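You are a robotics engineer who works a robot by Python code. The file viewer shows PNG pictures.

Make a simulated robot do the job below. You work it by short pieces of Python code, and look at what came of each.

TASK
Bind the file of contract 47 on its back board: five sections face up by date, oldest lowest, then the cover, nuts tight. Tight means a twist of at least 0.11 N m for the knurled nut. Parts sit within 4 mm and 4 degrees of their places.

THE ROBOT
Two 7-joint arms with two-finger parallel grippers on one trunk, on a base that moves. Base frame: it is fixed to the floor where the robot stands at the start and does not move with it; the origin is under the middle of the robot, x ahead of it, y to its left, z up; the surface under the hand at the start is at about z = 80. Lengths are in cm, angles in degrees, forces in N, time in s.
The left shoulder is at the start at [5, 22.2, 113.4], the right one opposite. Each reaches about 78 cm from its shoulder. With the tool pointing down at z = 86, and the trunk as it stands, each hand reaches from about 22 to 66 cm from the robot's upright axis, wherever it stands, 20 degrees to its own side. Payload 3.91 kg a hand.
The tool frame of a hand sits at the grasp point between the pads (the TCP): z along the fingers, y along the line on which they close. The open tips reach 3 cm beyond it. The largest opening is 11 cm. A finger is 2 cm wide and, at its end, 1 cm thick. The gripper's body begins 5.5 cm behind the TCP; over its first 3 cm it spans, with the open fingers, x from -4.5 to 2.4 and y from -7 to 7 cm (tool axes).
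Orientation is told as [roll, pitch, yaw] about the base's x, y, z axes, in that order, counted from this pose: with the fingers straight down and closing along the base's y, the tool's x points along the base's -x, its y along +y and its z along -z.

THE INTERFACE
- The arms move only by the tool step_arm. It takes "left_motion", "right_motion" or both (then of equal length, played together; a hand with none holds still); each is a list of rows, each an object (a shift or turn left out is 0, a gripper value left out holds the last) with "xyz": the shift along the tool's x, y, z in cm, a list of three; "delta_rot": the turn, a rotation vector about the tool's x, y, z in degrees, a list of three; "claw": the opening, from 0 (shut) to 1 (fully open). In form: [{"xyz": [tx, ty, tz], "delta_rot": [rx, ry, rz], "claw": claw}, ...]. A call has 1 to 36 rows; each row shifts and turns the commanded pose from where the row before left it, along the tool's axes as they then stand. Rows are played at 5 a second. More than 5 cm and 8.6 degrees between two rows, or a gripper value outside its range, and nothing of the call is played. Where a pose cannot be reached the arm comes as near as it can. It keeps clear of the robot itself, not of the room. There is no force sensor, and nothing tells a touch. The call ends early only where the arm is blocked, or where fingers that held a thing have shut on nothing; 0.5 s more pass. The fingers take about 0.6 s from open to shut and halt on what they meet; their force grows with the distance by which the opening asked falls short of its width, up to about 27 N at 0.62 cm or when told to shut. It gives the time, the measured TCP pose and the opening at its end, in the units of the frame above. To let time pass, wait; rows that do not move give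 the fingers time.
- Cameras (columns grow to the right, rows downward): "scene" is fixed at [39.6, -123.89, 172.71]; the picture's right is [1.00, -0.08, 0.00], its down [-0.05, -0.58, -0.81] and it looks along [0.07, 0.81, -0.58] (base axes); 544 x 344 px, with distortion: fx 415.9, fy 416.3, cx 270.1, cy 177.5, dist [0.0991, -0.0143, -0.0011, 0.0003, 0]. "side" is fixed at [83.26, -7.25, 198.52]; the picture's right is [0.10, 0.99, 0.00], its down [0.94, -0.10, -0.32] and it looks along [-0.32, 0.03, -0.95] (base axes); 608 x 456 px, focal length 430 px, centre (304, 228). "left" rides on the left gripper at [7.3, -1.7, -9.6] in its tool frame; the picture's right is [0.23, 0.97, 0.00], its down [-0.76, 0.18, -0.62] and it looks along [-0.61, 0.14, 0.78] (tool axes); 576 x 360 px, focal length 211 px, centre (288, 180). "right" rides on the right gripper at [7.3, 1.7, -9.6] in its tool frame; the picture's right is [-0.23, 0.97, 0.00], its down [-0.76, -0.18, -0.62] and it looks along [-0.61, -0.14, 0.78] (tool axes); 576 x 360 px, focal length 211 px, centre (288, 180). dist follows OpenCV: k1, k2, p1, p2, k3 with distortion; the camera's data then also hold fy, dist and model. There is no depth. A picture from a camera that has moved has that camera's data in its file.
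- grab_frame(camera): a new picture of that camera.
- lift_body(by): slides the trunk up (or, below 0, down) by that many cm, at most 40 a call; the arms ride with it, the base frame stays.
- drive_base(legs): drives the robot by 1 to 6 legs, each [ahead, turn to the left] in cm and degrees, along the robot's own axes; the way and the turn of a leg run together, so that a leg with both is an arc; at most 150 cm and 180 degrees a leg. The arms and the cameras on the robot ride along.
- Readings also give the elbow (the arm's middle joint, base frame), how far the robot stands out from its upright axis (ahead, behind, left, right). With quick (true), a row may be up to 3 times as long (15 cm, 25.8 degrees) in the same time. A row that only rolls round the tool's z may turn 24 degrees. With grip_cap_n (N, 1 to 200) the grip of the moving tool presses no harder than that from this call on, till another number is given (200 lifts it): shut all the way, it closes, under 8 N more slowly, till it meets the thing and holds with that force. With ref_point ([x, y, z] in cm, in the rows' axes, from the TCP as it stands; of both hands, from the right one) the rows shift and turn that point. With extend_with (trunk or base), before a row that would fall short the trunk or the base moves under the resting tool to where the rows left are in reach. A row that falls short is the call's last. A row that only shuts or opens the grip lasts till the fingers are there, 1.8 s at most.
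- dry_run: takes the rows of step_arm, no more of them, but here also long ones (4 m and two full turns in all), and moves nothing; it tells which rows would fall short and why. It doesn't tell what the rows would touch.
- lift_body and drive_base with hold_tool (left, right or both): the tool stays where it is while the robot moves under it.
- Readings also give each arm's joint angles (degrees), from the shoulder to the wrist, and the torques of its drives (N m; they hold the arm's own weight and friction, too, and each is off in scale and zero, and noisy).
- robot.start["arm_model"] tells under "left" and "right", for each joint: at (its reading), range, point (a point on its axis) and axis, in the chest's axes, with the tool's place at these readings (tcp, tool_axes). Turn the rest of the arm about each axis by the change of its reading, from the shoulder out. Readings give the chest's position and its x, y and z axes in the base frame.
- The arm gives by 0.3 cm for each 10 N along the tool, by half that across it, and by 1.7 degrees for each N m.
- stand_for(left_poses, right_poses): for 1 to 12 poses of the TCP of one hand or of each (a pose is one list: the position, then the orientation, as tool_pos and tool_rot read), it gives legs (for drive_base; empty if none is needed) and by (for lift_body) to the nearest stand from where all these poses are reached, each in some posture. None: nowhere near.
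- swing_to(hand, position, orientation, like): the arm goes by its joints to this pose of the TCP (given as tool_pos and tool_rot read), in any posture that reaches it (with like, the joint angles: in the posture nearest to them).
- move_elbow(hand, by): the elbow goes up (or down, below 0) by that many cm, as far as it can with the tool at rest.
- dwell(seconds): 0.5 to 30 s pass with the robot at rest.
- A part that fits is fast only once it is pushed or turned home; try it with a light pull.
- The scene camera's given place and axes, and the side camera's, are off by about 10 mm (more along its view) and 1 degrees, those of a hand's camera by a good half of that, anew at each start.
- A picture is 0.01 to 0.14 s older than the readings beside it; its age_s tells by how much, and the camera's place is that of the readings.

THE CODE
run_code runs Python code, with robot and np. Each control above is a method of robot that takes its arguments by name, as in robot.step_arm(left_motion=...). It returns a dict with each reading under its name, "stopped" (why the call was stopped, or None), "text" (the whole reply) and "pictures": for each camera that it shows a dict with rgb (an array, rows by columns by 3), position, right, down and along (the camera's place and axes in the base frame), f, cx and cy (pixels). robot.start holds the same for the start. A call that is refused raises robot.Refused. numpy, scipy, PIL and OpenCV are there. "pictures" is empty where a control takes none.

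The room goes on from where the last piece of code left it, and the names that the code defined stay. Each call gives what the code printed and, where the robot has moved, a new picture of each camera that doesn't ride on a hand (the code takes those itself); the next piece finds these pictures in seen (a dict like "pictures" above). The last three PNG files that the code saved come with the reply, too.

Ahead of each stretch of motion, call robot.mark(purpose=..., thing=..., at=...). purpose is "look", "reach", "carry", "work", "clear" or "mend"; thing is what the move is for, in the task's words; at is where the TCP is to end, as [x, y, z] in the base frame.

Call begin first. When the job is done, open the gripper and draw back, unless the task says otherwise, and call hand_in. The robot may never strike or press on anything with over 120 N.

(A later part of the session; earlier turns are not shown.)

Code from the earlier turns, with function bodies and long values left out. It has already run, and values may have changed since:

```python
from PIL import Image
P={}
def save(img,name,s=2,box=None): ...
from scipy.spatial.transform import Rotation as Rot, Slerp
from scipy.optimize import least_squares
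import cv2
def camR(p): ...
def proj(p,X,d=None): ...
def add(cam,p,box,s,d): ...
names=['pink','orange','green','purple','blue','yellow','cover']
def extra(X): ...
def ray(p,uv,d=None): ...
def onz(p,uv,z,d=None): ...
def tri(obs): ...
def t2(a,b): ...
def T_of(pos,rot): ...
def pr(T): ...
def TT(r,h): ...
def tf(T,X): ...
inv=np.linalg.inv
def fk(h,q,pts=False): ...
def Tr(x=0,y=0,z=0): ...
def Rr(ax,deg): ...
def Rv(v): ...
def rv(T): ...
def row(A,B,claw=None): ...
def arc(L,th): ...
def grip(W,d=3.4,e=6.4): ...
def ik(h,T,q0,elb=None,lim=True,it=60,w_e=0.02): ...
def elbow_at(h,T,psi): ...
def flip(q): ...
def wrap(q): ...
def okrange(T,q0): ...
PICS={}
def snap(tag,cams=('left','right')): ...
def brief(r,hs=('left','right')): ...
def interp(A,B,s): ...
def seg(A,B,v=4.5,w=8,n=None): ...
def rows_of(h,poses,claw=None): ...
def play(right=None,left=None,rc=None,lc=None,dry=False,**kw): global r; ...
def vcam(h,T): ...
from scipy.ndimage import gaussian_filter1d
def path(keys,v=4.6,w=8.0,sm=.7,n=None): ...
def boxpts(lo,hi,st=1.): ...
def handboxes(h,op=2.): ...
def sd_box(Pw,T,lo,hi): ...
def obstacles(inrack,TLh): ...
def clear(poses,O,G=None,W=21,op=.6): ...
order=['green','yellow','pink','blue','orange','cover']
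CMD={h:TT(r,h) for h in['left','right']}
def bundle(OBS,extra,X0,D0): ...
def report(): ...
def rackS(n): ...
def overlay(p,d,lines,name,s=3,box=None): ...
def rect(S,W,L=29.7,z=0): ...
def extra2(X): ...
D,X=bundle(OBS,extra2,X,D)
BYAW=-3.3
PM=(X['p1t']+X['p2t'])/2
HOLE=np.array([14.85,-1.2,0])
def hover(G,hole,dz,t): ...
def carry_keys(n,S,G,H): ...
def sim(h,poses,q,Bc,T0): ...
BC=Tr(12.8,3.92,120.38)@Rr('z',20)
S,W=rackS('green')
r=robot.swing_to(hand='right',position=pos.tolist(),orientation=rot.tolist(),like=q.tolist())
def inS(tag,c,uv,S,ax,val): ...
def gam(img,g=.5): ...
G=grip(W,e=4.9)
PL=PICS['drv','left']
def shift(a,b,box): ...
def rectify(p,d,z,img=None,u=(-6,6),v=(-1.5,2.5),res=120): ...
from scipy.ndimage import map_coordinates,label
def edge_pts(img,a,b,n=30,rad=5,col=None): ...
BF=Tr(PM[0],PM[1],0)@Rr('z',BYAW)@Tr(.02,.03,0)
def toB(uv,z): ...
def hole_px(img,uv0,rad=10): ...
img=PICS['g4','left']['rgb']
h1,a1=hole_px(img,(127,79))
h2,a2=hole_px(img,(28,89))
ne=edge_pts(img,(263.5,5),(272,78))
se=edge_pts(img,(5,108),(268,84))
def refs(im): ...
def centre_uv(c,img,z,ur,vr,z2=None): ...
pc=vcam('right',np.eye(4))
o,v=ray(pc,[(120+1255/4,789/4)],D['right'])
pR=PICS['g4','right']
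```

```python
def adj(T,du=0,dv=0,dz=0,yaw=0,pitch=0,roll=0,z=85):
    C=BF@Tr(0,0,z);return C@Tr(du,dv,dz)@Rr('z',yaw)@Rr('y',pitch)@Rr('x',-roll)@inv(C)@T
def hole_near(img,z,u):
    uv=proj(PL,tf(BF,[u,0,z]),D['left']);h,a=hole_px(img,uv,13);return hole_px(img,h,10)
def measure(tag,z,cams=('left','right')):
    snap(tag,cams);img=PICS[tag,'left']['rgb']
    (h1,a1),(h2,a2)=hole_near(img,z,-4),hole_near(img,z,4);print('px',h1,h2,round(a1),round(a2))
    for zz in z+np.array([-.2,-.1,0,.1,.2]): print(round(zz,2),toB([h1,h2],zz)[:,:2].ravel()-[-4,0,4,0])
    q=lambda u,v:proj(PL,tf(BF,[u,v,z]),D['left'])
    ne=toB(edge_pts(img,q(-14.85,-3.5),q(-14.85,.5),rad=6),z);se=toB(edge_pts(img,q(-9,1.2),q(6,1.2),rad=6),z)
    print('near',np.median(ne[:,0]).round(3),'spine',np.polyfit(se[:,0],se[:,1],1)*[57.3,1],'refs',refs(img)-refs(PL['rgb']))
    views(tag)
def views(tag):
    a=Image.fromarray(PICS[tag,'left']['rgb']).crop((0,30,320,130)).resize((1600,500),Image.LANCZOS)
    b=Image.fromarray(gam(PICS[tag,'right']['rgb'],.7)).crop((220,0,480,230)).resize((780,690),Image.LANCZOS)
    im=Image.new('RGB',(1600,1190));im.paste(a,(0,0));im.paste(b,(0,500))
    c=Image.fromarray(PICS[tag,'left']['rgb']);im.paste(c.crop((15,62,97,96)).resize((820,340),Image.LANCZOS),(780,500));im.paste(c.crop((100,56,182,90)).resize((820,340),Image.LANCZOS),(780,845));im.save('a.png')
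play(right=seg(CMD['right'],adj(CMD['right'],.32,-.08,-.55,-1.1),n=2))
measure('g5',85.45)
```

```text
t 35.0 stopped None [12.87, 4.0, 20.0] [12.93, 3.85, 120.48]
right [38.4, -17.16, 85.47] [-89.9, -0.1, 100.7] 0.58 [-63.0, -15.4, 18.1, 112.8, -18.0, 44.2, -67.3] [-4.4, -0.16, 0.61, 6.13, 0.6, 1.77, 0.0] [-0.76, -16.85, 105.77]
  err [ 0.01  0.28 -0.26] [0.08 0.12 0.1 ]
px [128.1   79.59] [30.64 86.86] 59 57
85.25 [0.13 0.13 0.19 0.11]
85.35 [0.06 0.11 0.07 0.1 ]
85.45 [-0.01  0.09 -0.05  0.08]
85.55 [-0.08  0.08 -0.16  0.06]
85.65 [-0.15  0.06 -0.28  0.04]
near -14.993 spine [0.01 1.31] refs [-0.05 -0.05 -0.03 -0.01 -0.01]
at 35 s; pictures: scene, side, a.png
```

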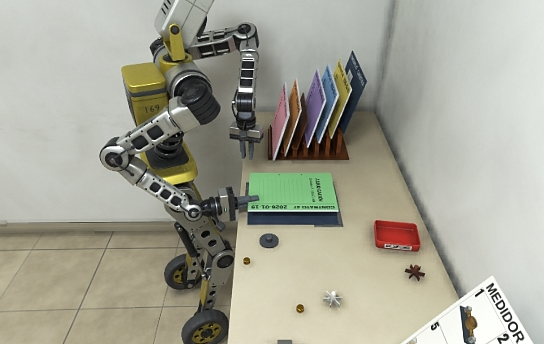

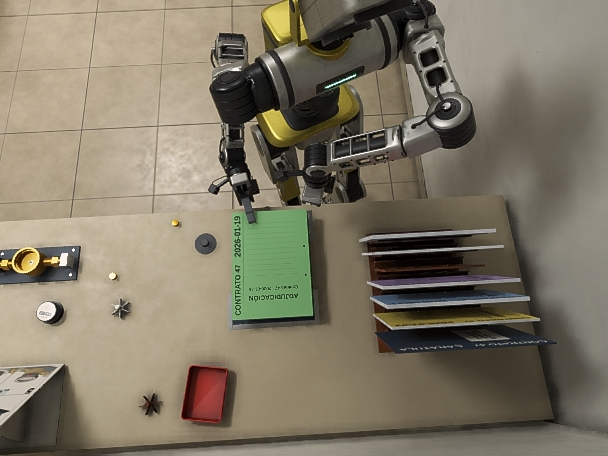

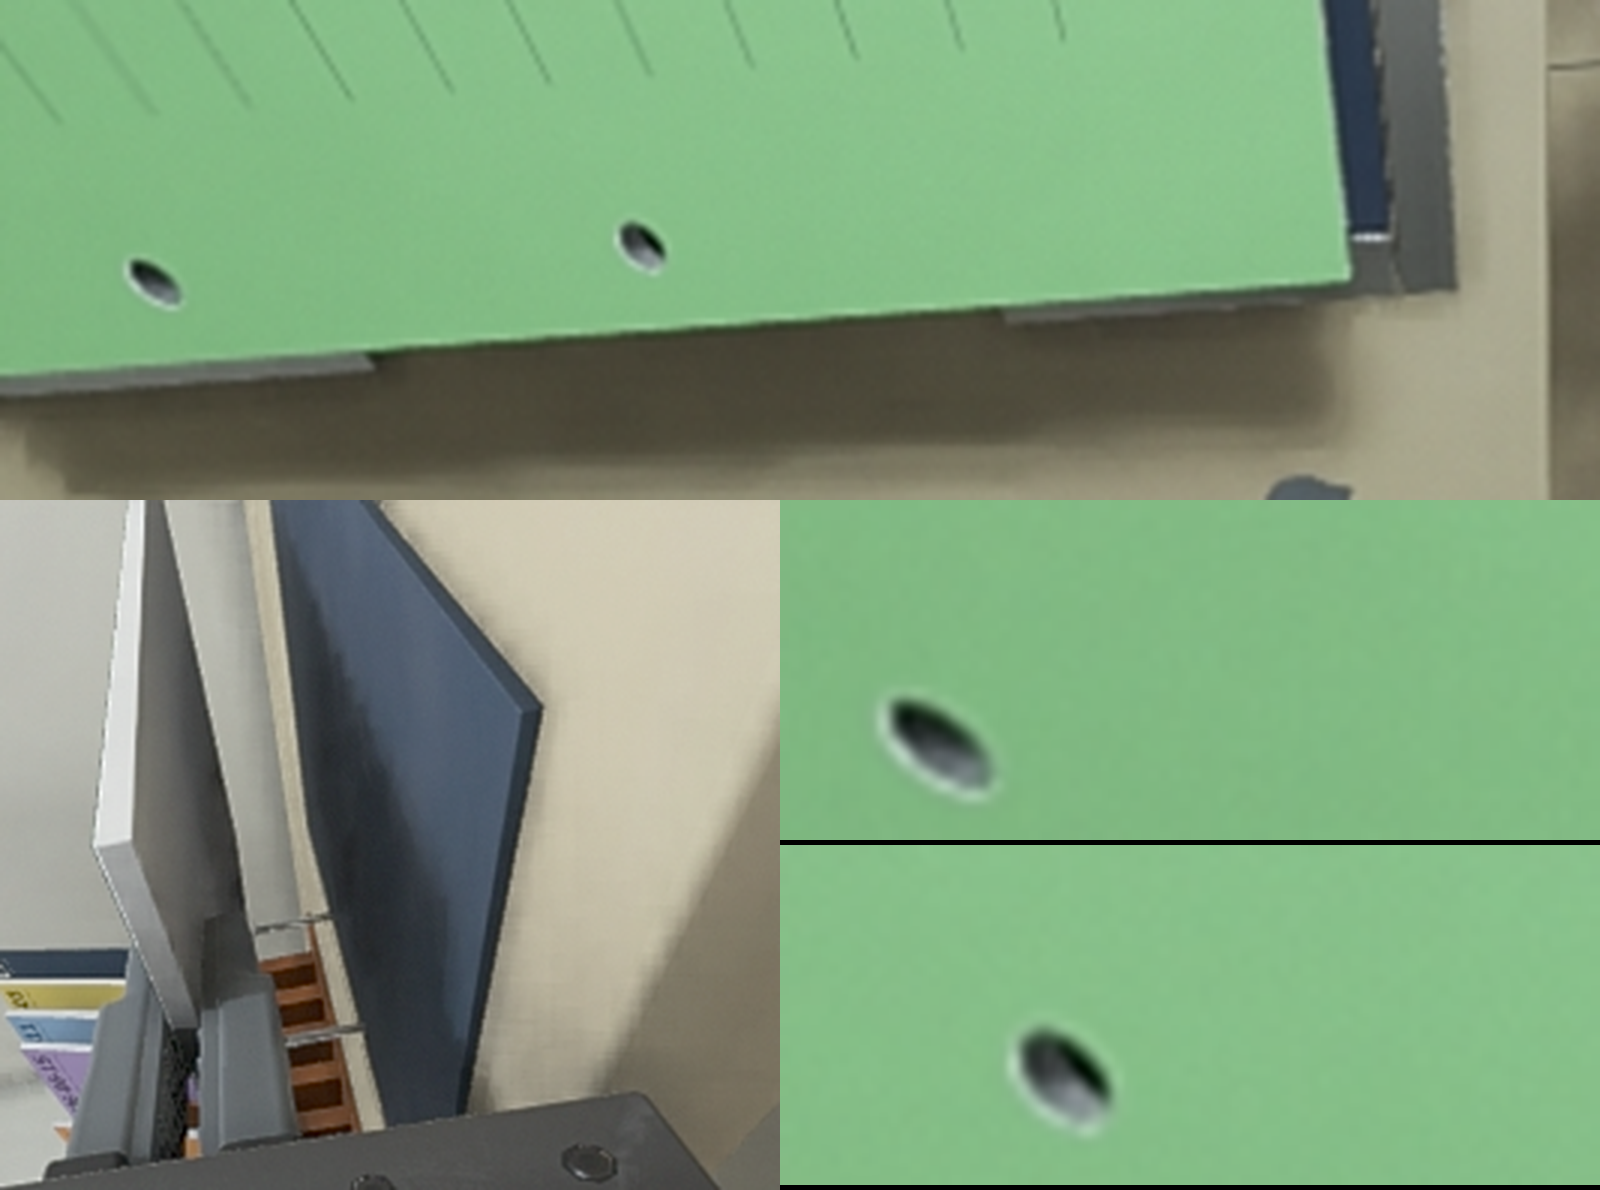

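```python
A=adj(CMD['right'],.04,-.11,-.1)
play(right=[A]+seg(A,adj(A,dz=-1.0),n=3))
measure('g6',84.35)
```

```text
t 36.3 stopped None [12.87, 4.0, 20.0] [12.93, 3.87, 120.47]
right [38.51, -17.43, 84.32] [-89.9, -0.2, 101.1] 0.58 [-61.2, -14.8, 18.6, 109.9, -17.8, 45.3, -67.5] [-4.7, -0.83, 1.5, 5.81, 0.58, 1.83, -0.03] [-0.23, -16.82, 104.94]
  err [ 0.08  0.12 -0.31] [0.18 0.14 0.5 ]
px [134.82  73.68] [41.7  80.99] 53 53
84.15 [ 0.13 -0.06  0.16 -0.06]
84.25 [ 0.06 -0.08  0.05 -0.08]
84.35 [-0.01 -0.09 -0.06 -0.09]
84.45 [-0.08 -0.11 -0.17 -0.11]
84.55 [-0.14 -0.13 -0.27 -0.12]
near -14.917 spine [0.01 1.12] refs [-0.04 -0.04 -0.03  0.01  0.  ]
at 36 s; pictures: scene, side, a.png
```

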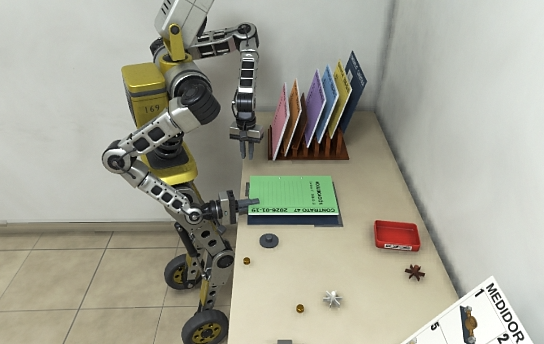

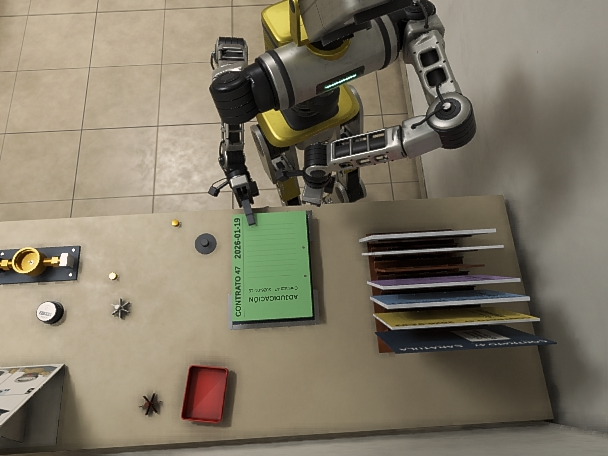

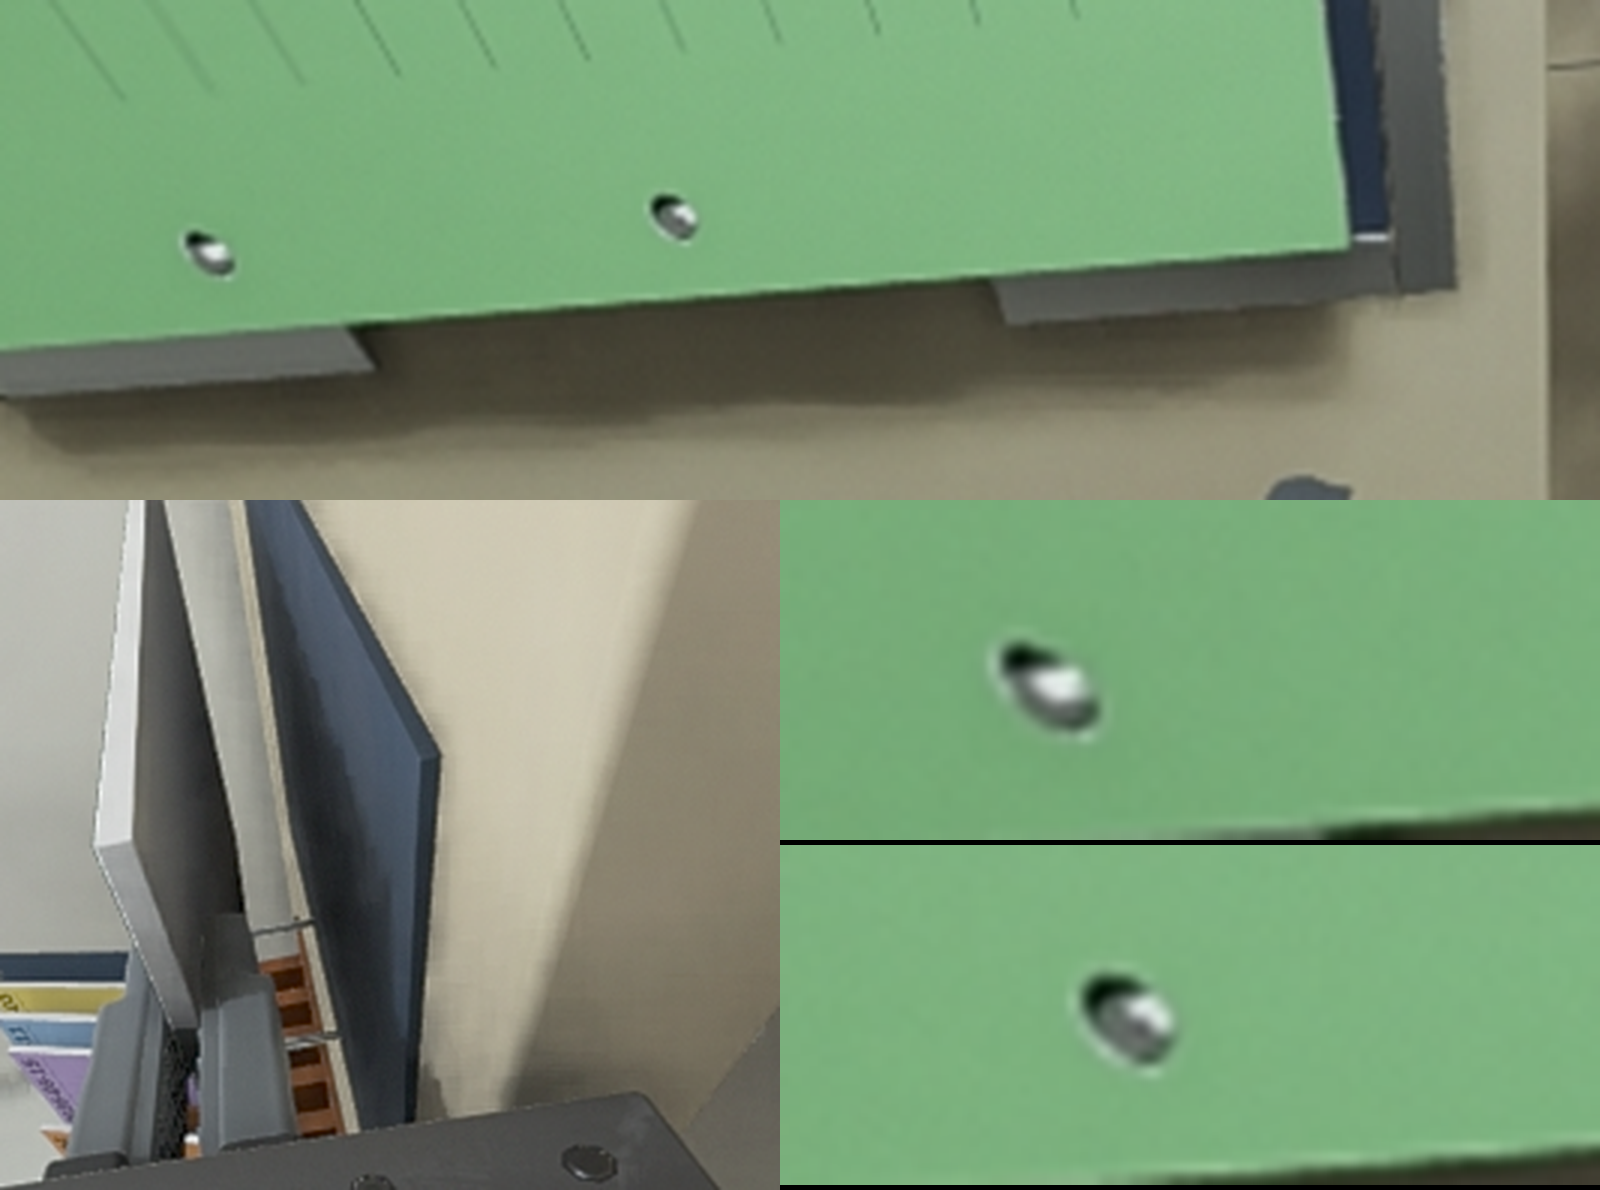

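```python
A=adj(CMD['right'],0,.06,-2.6,pitch=2.6,z=84)
play(right=seg(CMD['right'],A,n=5))
snap('g7');views('g7');save(gam(PICS['g7','right']['rgb'],.7),'b.png',4,(200,0,500,260))
```

```text
t 37.6 stopped None [12.87, 4.0, 20.0] [12.93, 3.86, 120.46]
right [38.46, -17.31, 82.51] [-87.5, -0.7, 100.8] 0.58 [-59.5, -14.3, 18.6, 107.1, -18.1, 44.0, -67.4] [-4.83, -0.42, 0.96, 6.37, 0.53, 1.66, -0.01] [0.38, -17.23, 104.24]
  err [-0.01  0.19 -0.17] [ 0.08 -0.01  0.21]
at 38 s; pictures: scene, side, a.png, b.png
```

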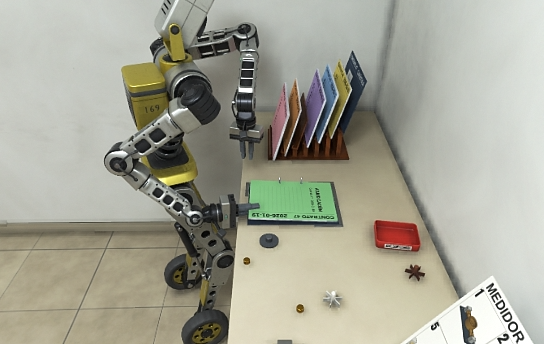

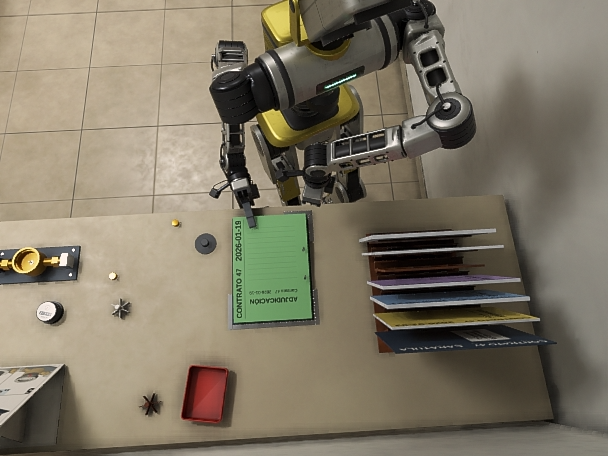

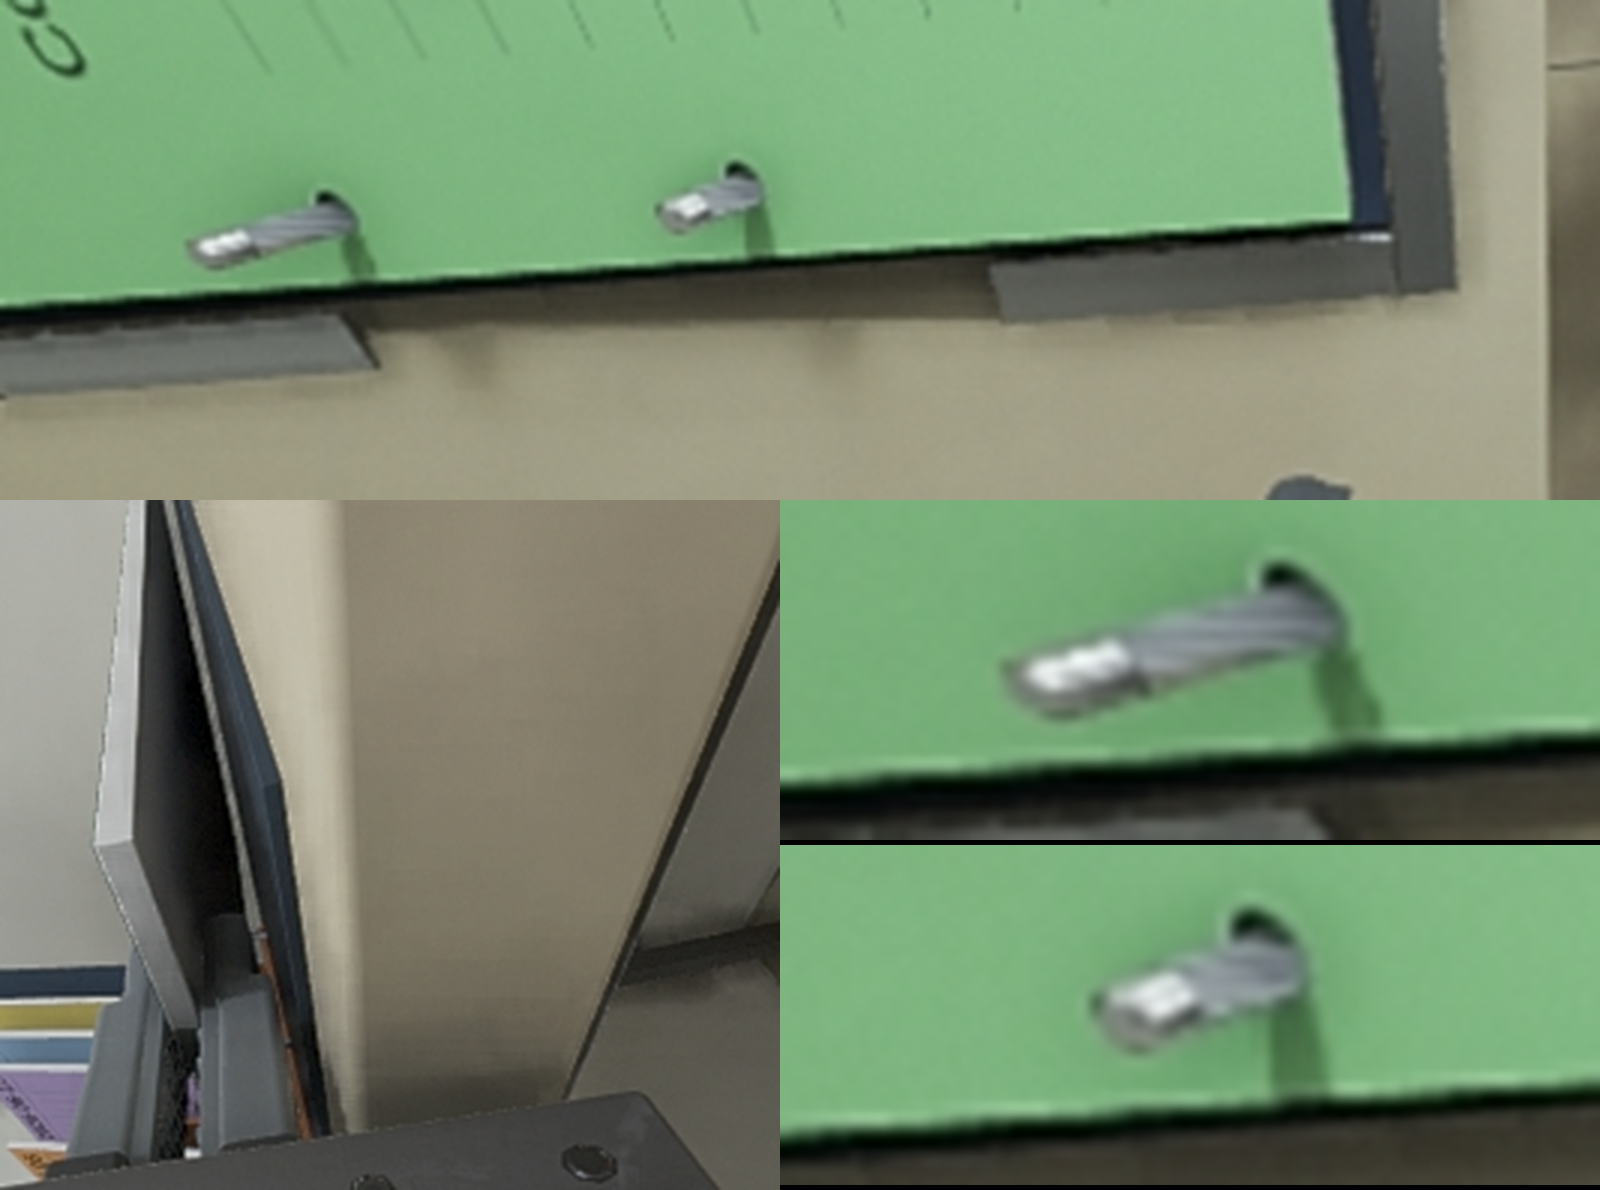

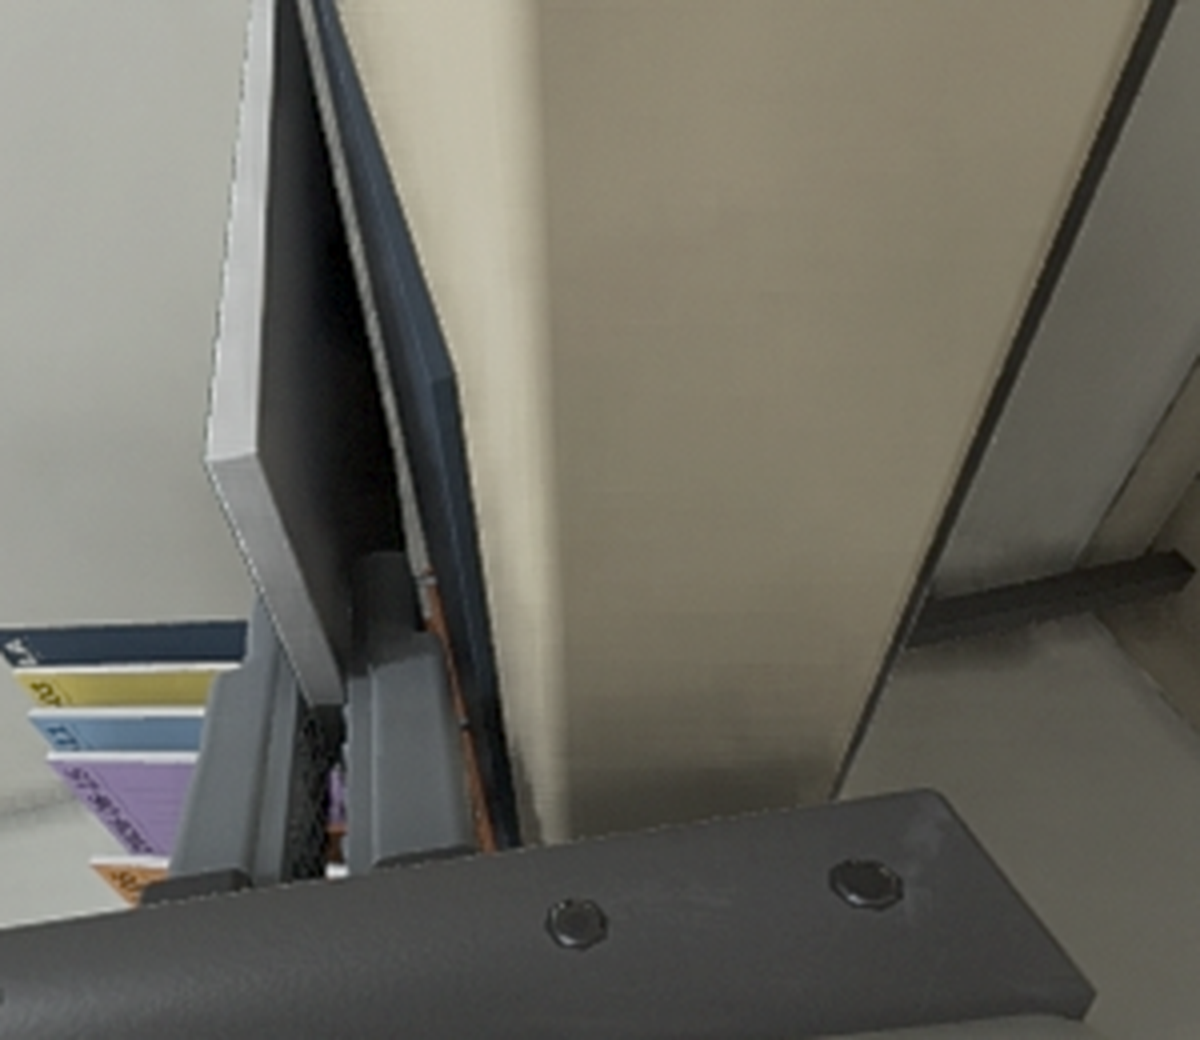

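```python
U=BF[:3,0]
def release(t,low=.45):
    A=CMD['right'];op=(t+.7)/11
    ps=[A,Tr(*(-U*.8))@A,Tr(*(-U*1.8))@A,Tr(*(-U*2.8-[0,0,low]))@A,Tr(*(-U*3.8-[0,0,low]))@A,Tr(*(-U*5-[0,0,low]))@A]
    robot.mark(purpose='clear',thing='section on the posts',at=ps[-1][:3,3].tolist())
    play(right=ps,rc=[op]*len(ps))
release(.58)
snap('g8');views('g8')
```

```text
t 40.0 stopped None [12.87, 4.0, 20.0] [12.99, 3.85, 120.33]
right [33.54, -17.11, 82.15] [-87.6, -0.9, 100.7] 1.27 [-65.5, -15.1, 15.9, 103.9, -14.2, 52.3, -72.3] [-6.27, 0.09, 1.35, 3.86, 0.24, 1.01, -0.14] [-0.95, -17.37, 106.79]
  err [ 0.06  0.1  -0.08] [ 0.29 -0.07  0.11]
at 40 s; pictures: scene, side, a.png
```

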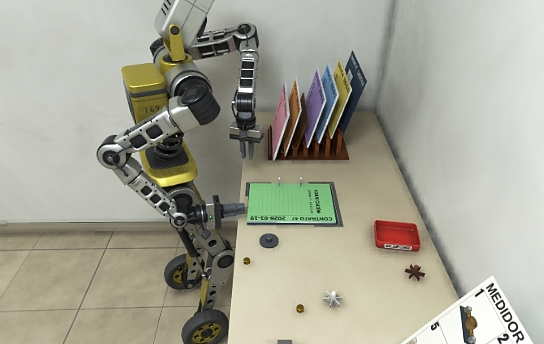

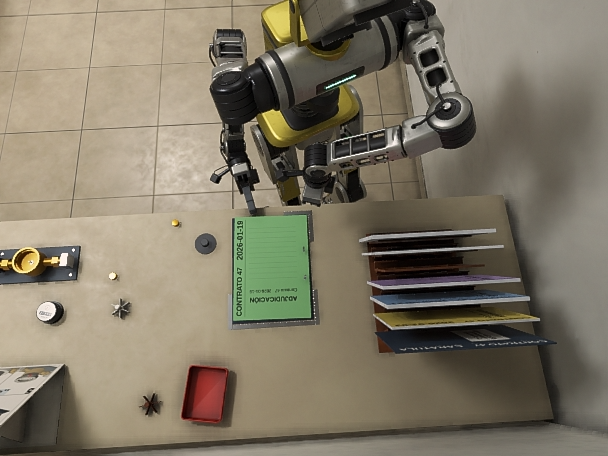

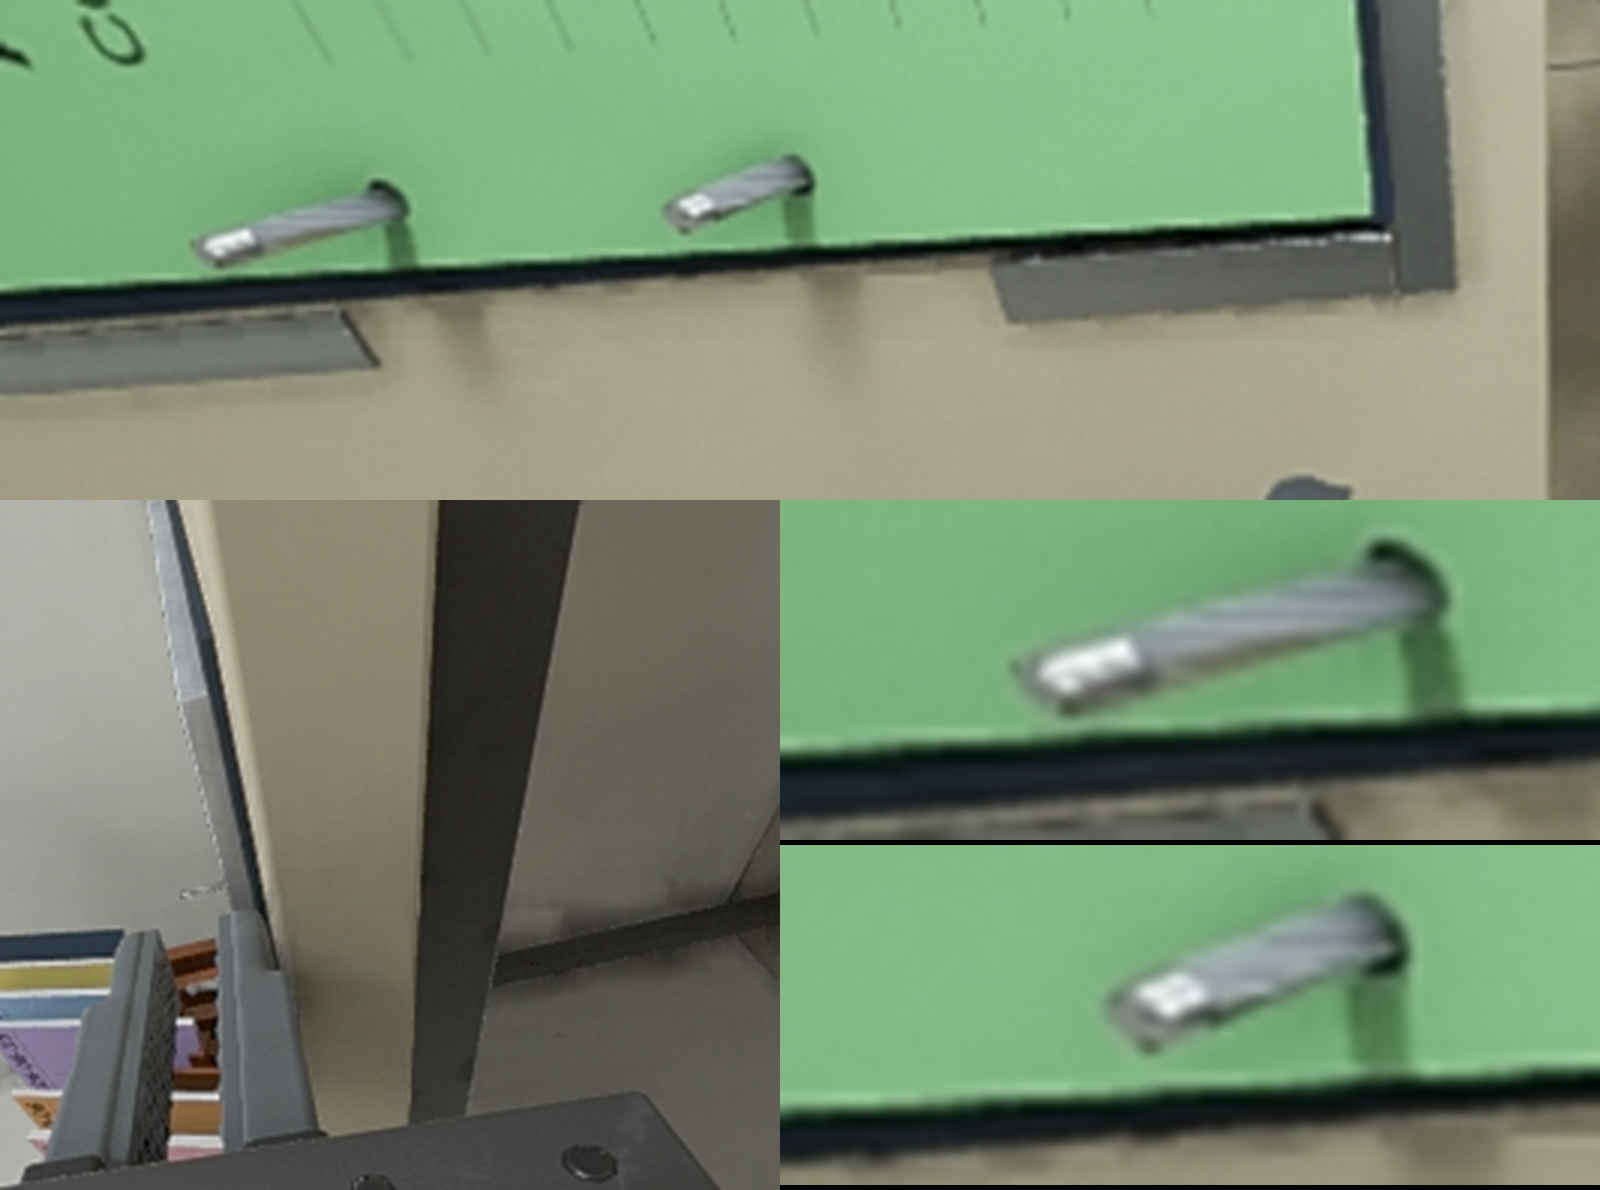

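```python
def tips(img):
    o=[]
    for x0,y0 in[(138,72),(46,79)]:
        w=img[y0-6:y0+7,x0-10:x0+11].astype(float).min(2);m=np.sort(w.ravel())[-4];a=np.clip((w-.8*m)/(.12*m),0,1)
        yy,xx=np.mgrid[-6:7,-10:11];o.append([x0+.5+(a*xx).sum()/a.sum(),y0+.5+(a*yy).sum()/a.sum()])
    return toB(o,84.2)[:,:2].ravel()
T0_=tips(PL['rgb'])
for k in['g7','g8']: print(k,tips(PICS[k,'left']['rgb'])-T0_,refs(PICS[k,'left']['rgb'])-refs(PL['rgb']))
def plan_reach(n,G,stack):
    S,W=rackS(n);A=CMD['right'];pre=S@Tr(0,0,.05)@G@Tr(0,0,-5.5);far=pre@Tr(0,0,-7)
    K1=Tr(.5,-.5,max(stack+8.5,89)-A[2,3])@A
    M=interp(K1,far,.55);M[:3,3]+=[3,-5,0] if names.index(n)>1 else [5.5,-8,-1]
    ps=path([A,K1,M,far,pre]);j=order.index(n)
    O=obstacles(order[j:]+['purple'],CMD['left']);O['stack']=[(BF,[-15.3,-20.4,79],[15.3,1.8,stack])]
    print(len(ps),clear(ps,O,op=2.2))
    qs,e,el=sim('right',ps,r['right_joint angles'],BC,A);print(qs[-1],qs[:,1].max(),e.max(),el[:,2].min())
    H=hover(G,HOLE,1,.5);ks=carry_keys(n,S,G,H);print(play(right=ps+ks+[Tr(-5,0,-3)@H],dry=True))
    return S,W,ps
G=grip(21,d=3.3,e=4.9);S,W,ps=plan_reach('yellow',G,80.7)
```

```text
g7 [-0.06 -0.12  0.03 -0.08] [-0.04 -0.04 -0.02  0.01  0.01]
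g8 [-0.16 -0.12 -0.11 -0.1 ] [-0.04 -0.04 -0.04 -0.   -0.  ]
18 {'yellow': (1.9, 17), 'pink': (19.3, 17), 'blue': (2.2, 17), 'orange': (14.5, 17), 'cover': (1.8, 17), 'purple': (5.7, 17), 'table': (2.2, 0), 'posts': (13.1, 4), 'left': (6.7, 5), 'stack': (1.9, 0)}
[ 49.66  33.92 -24.08  68.05 -70.36  71.45 -49.51] 47.901168430271866 2.8026565804852552 97.62614580102807
right hand would fall short: row 1, 2, 3 (row 1: the arm would meet the robot's body; short by 1.1 cm and 0.0 degrees; another posture of the arm reaches the last pose; with extend_with the robot looks for a place from which the rows are in reach)
at 40 s; pictures: scene, side
```

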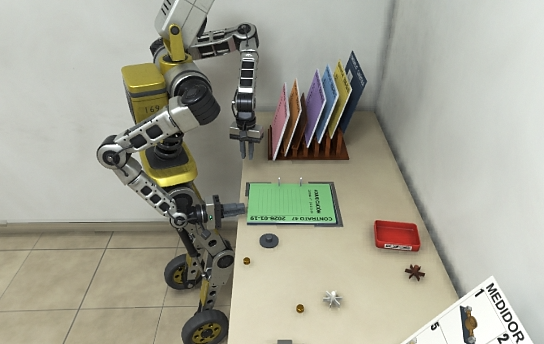

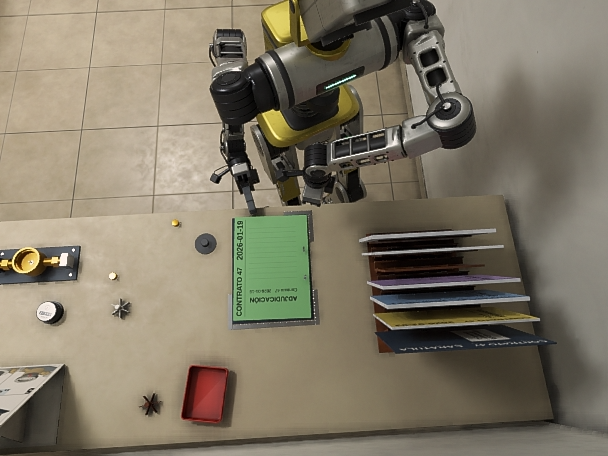

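```python
def pitchT(T,deg):
    C=Tr(*T[:3,3])@Rr('z',BYAW+15);return C@Rr('y',deg)@inv(C)@T
A=CMD['right']
for st,(dx,dz,pt) in[(80.7,(0,0,0)),(83.2,(.7,2.4,-3)),(83.2,(.7,2.4,-6))]:
    A1=pitchT(Tr(dx,0,dz)@A,pt)
    K1=pitchT(Tr(3.5,0,max(86.5,st+3.5)-A[2,3])@A,-8);K2=pitchT(Tr(8,-1,st+8.3-A[2,3])@A,-8);K3=pitchT(Tr(14,-2,st+11-A[2,3])@A,-5)
    ps=[A1]+path([A1,K1,K2,K3],v=3)
    O=obstacles([],CMD['left']);O['stack']=[(BF,[-15.3,-20.4,79],[15.3,1.8,st])]
    qs,e,el=sim('right',ps,r['right_joint angles'],BC,A)
    print(st,pt,clear(ps,O,op=1.3),qs[:,0],e.max(),play(right=ps,dry=True))
```

```text
80.7 0 {'table': (0.6, 0), 'posts': (14.2, 4), 'left': (10.2, 6), 'stack': (0.5, 0)} [-65.58 -65.2  -64.2  -62.89 -61.26 -59.29 -57.3  -56.26] 0.0006897544986805235 every row is in reach
83.2 -3 {'table': (1.8, 2), 'posts': (14.8, 3), 'left': (8.9, 5), 'stack': (0.1, 0)} [-66.   -65.7  -64.46 -64.23 -63.57 -61.72 -59.56 -58.44] 0.6038523634201717 every row is in reach
83.2 -6 {'table': (1.8, 2), 'posts': (14.8, 3), 'left': (8.9, 5), 'stack': (0.0, 0)} [-65.31 -64.96 -64.55 -64.51 -63.86 -61.99 -59.8  -58.66] 7.940571459826654e-05 every row is in reach
at 40 s; pictures: scene, side
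```

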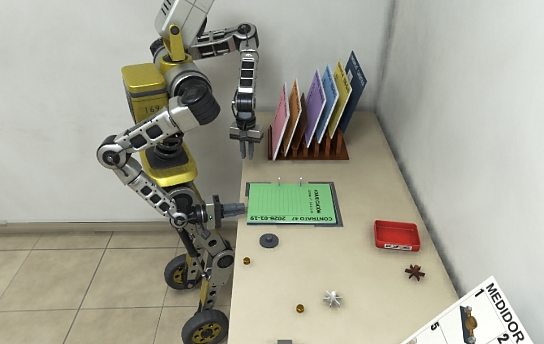

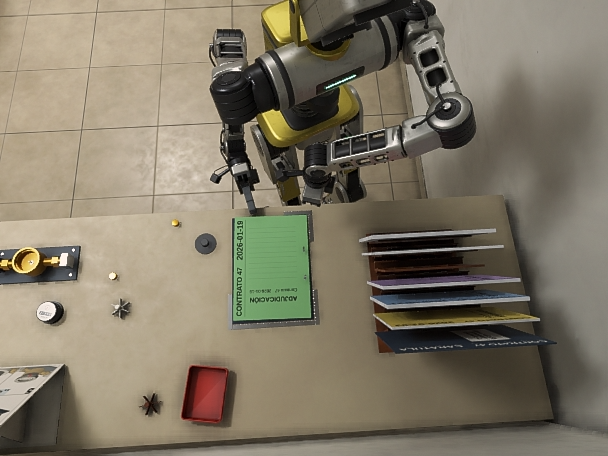

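```python
robot.mark(purpose='reach',thing='section of 2026-02-03 (yellow)',at=(S@G)[:3,3].tolist())
r=robot.lift_body(by=3.2,hold_tool='left');brief(r);print(r['trunk travel left (down, up)'])
CMD={h:TT(r,h) for h in['left','right']};BC=Tr(*r['chest position'])@Rr('z',20)
snap('h0')
def register(img,ref,pref,z,box=(0,0,306,100)):
    f=lambda im:cv2.GaussianBlur(np.log(cv2.cvtColor(im,cv2.COLOR_RGB2GRAY).astype(np.float32)+30),(0,0),1.0)
    hp=lambda a:a-cv2.GaussianBlur(a,(0,0),4)
    a,b=hp(f(ref)),hp(f(img));yy,xx=np.mgrid[box[1]+4:box[3],box[0]+4:box[2]];g=np.hypot(*np.gradient(a))[yy,xx];m=g>.006
    uv=np.c_[xx[m],yy[m]]+.5;Pw=onz(pref,uv,z,D['left']);va=a[yy[m],xx[m]]
    def cam(d):
        R=camR(pref);R2=R@Rot.from_rotvec(np.radians(d[3:])).as_matrix()
        return dict(pref,position=pref['position']+R@d[:3],right=R2[:,0],down=R2[:,1],along=R2[:,2],rgb=img)
    def res(d):
        q=proj(cam(d),Pw,D['left'])-.5;return np.r_[(map_coordinates(b,[q[:,1],q[:,0]],order=1,mode='nearest')-va)/.02,d/.1]
    def jac(d): return np.stack([(res(d+e*.01)-res(d-e*.01))/.02 for e in np.eye(6)],1)
    s=least_squares(res,np.zeros(6),jac=jac,loss='soft_l1');print('reg',s.x,np.std(s.fun),np.std(res(np.zeros(6))));return cam(s.x)
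PL0=PL;R0=refs(PL['rgb'])
def rmap(img,z,u,v,res=50):
    uu,vv=np.meshgrid(np.arange(u[0],u[1],1/res),np.arange(v[0],v[1],1/res))
    m=(proj(PL,tf(BF,np.c_[uu.ravel(),vv.ravel(),z+0*uu.ravel()]),D['left'])-.5).astype(np.float32).reshape(uu.shape+(2,))
    return cv2.remap(img,m[...,0],m[...,1],cv2.INTER_LINEAR).astype(float),uu[0],vv[:,0]
def posts(img):
    o=[];c=tf(inv(BF),ray(PL,(0,0),D['left'])[0])
    for u0 in(-4,4):
        w,us,vs=rmap(img,84.3,(u0-1.0,u0+1.1),(-.6,.5))
        ch=lambda c:(c-c.mean(-1,keepdims=True));cb=ch(np.median(w[:,-8:].reshape(-1,3),0))
        a=np.clip((1-ch(w)@cb/(cb@cb)-.3)/.4,0,1);wd=a.sum(0)/50
        k=(us>u0-.5)&(us<u0-.05);W0=np.median(wd[k]);ue=us[np.where(wd>.5*W0)[0].max()]
        vc=(a*vs[:,None]).sum(0)[k]/a.sum(0)[k]-(us[k]-u0)*(0-c[1])/(u0-c[0])
        o+=[ue-u0,vc.mean(),W0]
    return np.array(o)
def sheet_edges(img,z):
    q=lambda u,v:proj(PL,tf(BF,[u,v,z]),D['left'])
    ne=toB(edge_pts(img,q(-14.85,-3.5),q(-14.85,.5),rad=5),z);se=toB(edge_pts(img,q(-9,1.2),q(6,1.2),rad=4),z)
    return np.r_[np.median(ne[:,0]),np.polyfit(se[:,0],se[:,1],1)*[57.3,1]]
np.set_printoptions(precision=3)
for k,z in[('g7',81.9),('g8',80.72)]: print(k,posts(PICS[k,'left']['rgb']),sheet_edges(PICS[k,'left']['rgb'],z))
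PL=register(PICS['h0','left']['rgb'],PICS['g8','left']['rgb'],PL0,80.6)
print('h0',posts(PL['rgb']),sheet_edges(PL['rgb'],80.72))
views('h0')
```

```text
t 41.3 stopped None [12.87, 4.0, 20.0] [12.93, 3.87, 123.55]
left [37.96, 1.12, 93.71] [0.2, 0.0, 70.1] 1.69 [98.3, -16.9, -116.0, 103.5, -88.3, 60.6, -12.0] [9.44, 1.69, 5.58, -0.25, 0.03, 0.1, 0.08] [39.59, 26.26, 126.48]
right [33.47, -17.12, 85.19] [-87.6, -0.9, 100.7] 1.27 [-65.3, -15.1, 15.9, 103.7, -14.2, 52.3, -72.3] [-6.55, -0.41, 0.73, 3.75, 0.28, 0.92, -0.07] [-1.3, -17.27, 109.78]
[-47.8, 0.5]
g7 [ 0.18  -0.099  0.485  0.22  -0.099  0.474] [-14.792  -0.656   1.039]
g8 [ 0.08  -0.049  0.509  0.14   0.059  0.674] [-15.126  -0.895   1.129]
reg [ 0.01  -0.1    0.049 -0.148 -0.02  -0.022] 0.6808724347290277 1.1196003693646899
h0 [ 0.08  -0.049  0.51   0.16   0.059  0.68 ] [-15.125  -1.187   1.105]
at 41 s; pictures: scene, side, a.png
```

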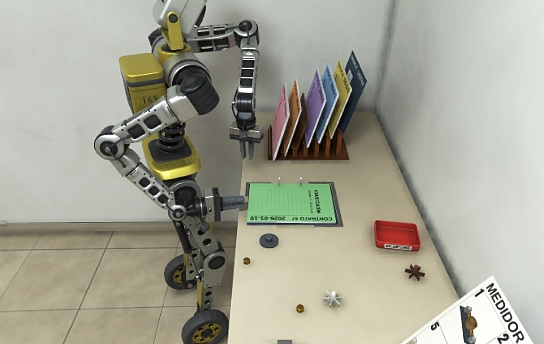

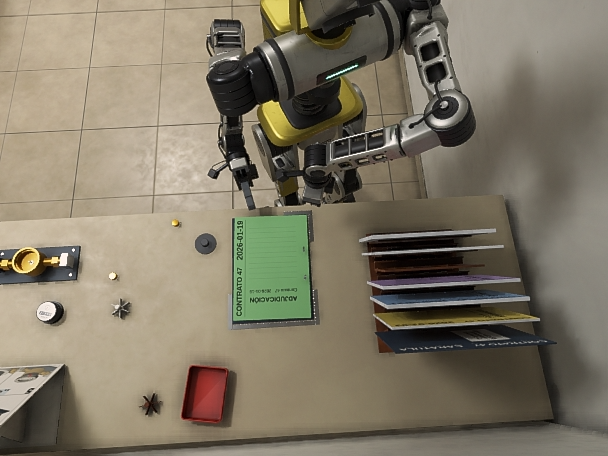

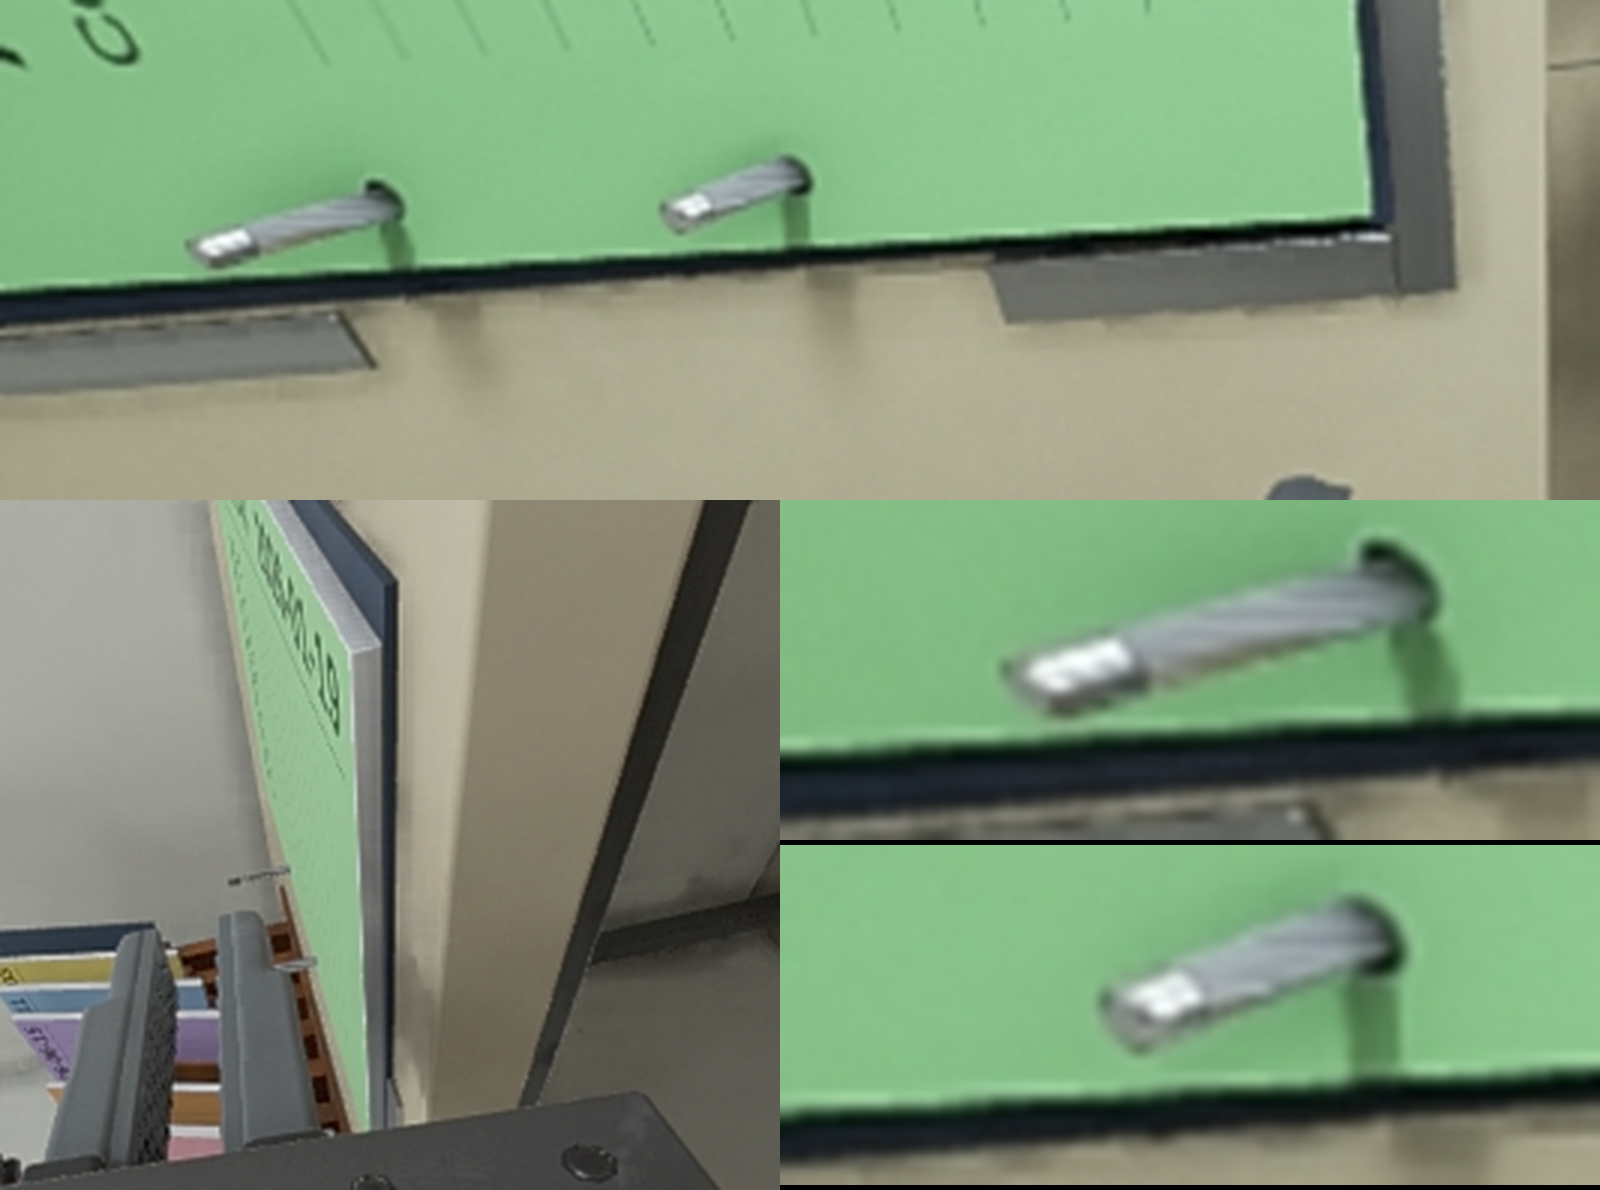

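```python
def board_spine(img):
    q=lambda u,v:proj(PL,tf(BF,[u,v,80.12]),D['left'])
    e=edge_pts(img,q(5.5,1.85),q(-6.5,1.85),40,rad=2.2,col=(1,1,1));e=toB(e,80.12);return np.polyfit(e[:,0],e[:,1],1)*[57.3,1]
PLn=PL;PL=PL0;print([board_spine(PICS[k,'left']['rgb']) for k in('drv','g8')]);PL=PLn;print(board_spine(PL['rgb']))
def plan_reach(n,G,stack):
    S,W=rackS(n);A=CMD['right'];pre=S@Tr(0,0,.05)@G@Tr(0,0,-5.5);far=pre@Tr(0,0,-7)
    K1=pitchT(Tr(3.2,-.3,max(87.5,stack+4.8)-A[2,3])@A,-3);K2=pitchT(Tr(8,-1,stack+9-A[2,3])@A,-3)
    M=interp(K2,far,.55);M[:3,3]+=[2,-4,0] if names.index(n)>1 else [5,-8,-1]
    ps=path([A,K1,K2,M,far,pre]);j=order.index(n)
    O=obstacles(order[j:]+['purple'],CMD['left']);O['stack']=[(BF,[-15.3,-20.4,79],[15.3,1.8,stack])]
    c=clear(ps,O,op=2.2);print(len(ps),c)
    qs,e,el=sim('right',ps,r['right_joint angles'],BC,A);print(qs[-1].round(),qs[:,1].max(),e.max(),el[:,2].min())
    H=hover(G,HOLE,1,.5);ks=carry_keys(n,S,G,H);t=play(right=ps+ks+[Tr(0,0,stack+2.3-H[2,3])@H,Tr(-4.5,0,stack+2-H[2,3])@H],dry=True);print(t)
    return S,W,ps,t.startswith('every') and min(c.values())[0]>1
S,W,ps,ok=plan_reach('yellow',G,80.7)
def look_pre(tag,n):
    snap(tag);S,W=rackS(n);T=TT(r,'right')
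    overlay(PICS[tag,'right'],D['right'],[rect(S,W),tf(S,np.linspace([2.4,-13.5,-.4],[27.2,-13.5,-.4],12)),tf(S@G,[[1,0,3],[-1,0,3]])],'a.png',3,(120,0,480,240))
if ok:
    play(right=ps,rc=.2);look_pre('y0','yellow')
```

```text
[array([-0.057,  1.783]), array([-0.235,  1.706])]
[-0.39   1.711]
19 {'yellow': (1.9, 18), 'pink': (19.3, 18), 'blue': (2.2, 18), 'orange': (14.5, 18), 'cover': (1.8, 18), 'purple': (5.7, 18), 'table': (2.6, 1), 'posts': (12.9, 3), 'left': (8.1, 4), 'stack': (3.0, 1)}
[ 50.  38. -34.  66. -61.  66. -56.] 54.75257495450931 0.00017399893262658048 101.99519045694728
every row is in reach
t 45.7 stopped None [12.87, 4.0, 20.0] [12.92, 3.87, 123.55]
right [75.19, 6.43, 108.41] [-46.3, 68.5, -137.3] 2.16 [51.0, 37.4, -35.0, 65.0, -60.6, 66.0, -56.3] [11.28, 3.24, 4.86, 4.07, 0.85, -0.36, -0.01] [49.66, -24.49, 109.73]
  err [0.283 0.145 0.216] [-0.197  0.376 -0.007]
at 46 s; pictures: scene, side, a.png
```

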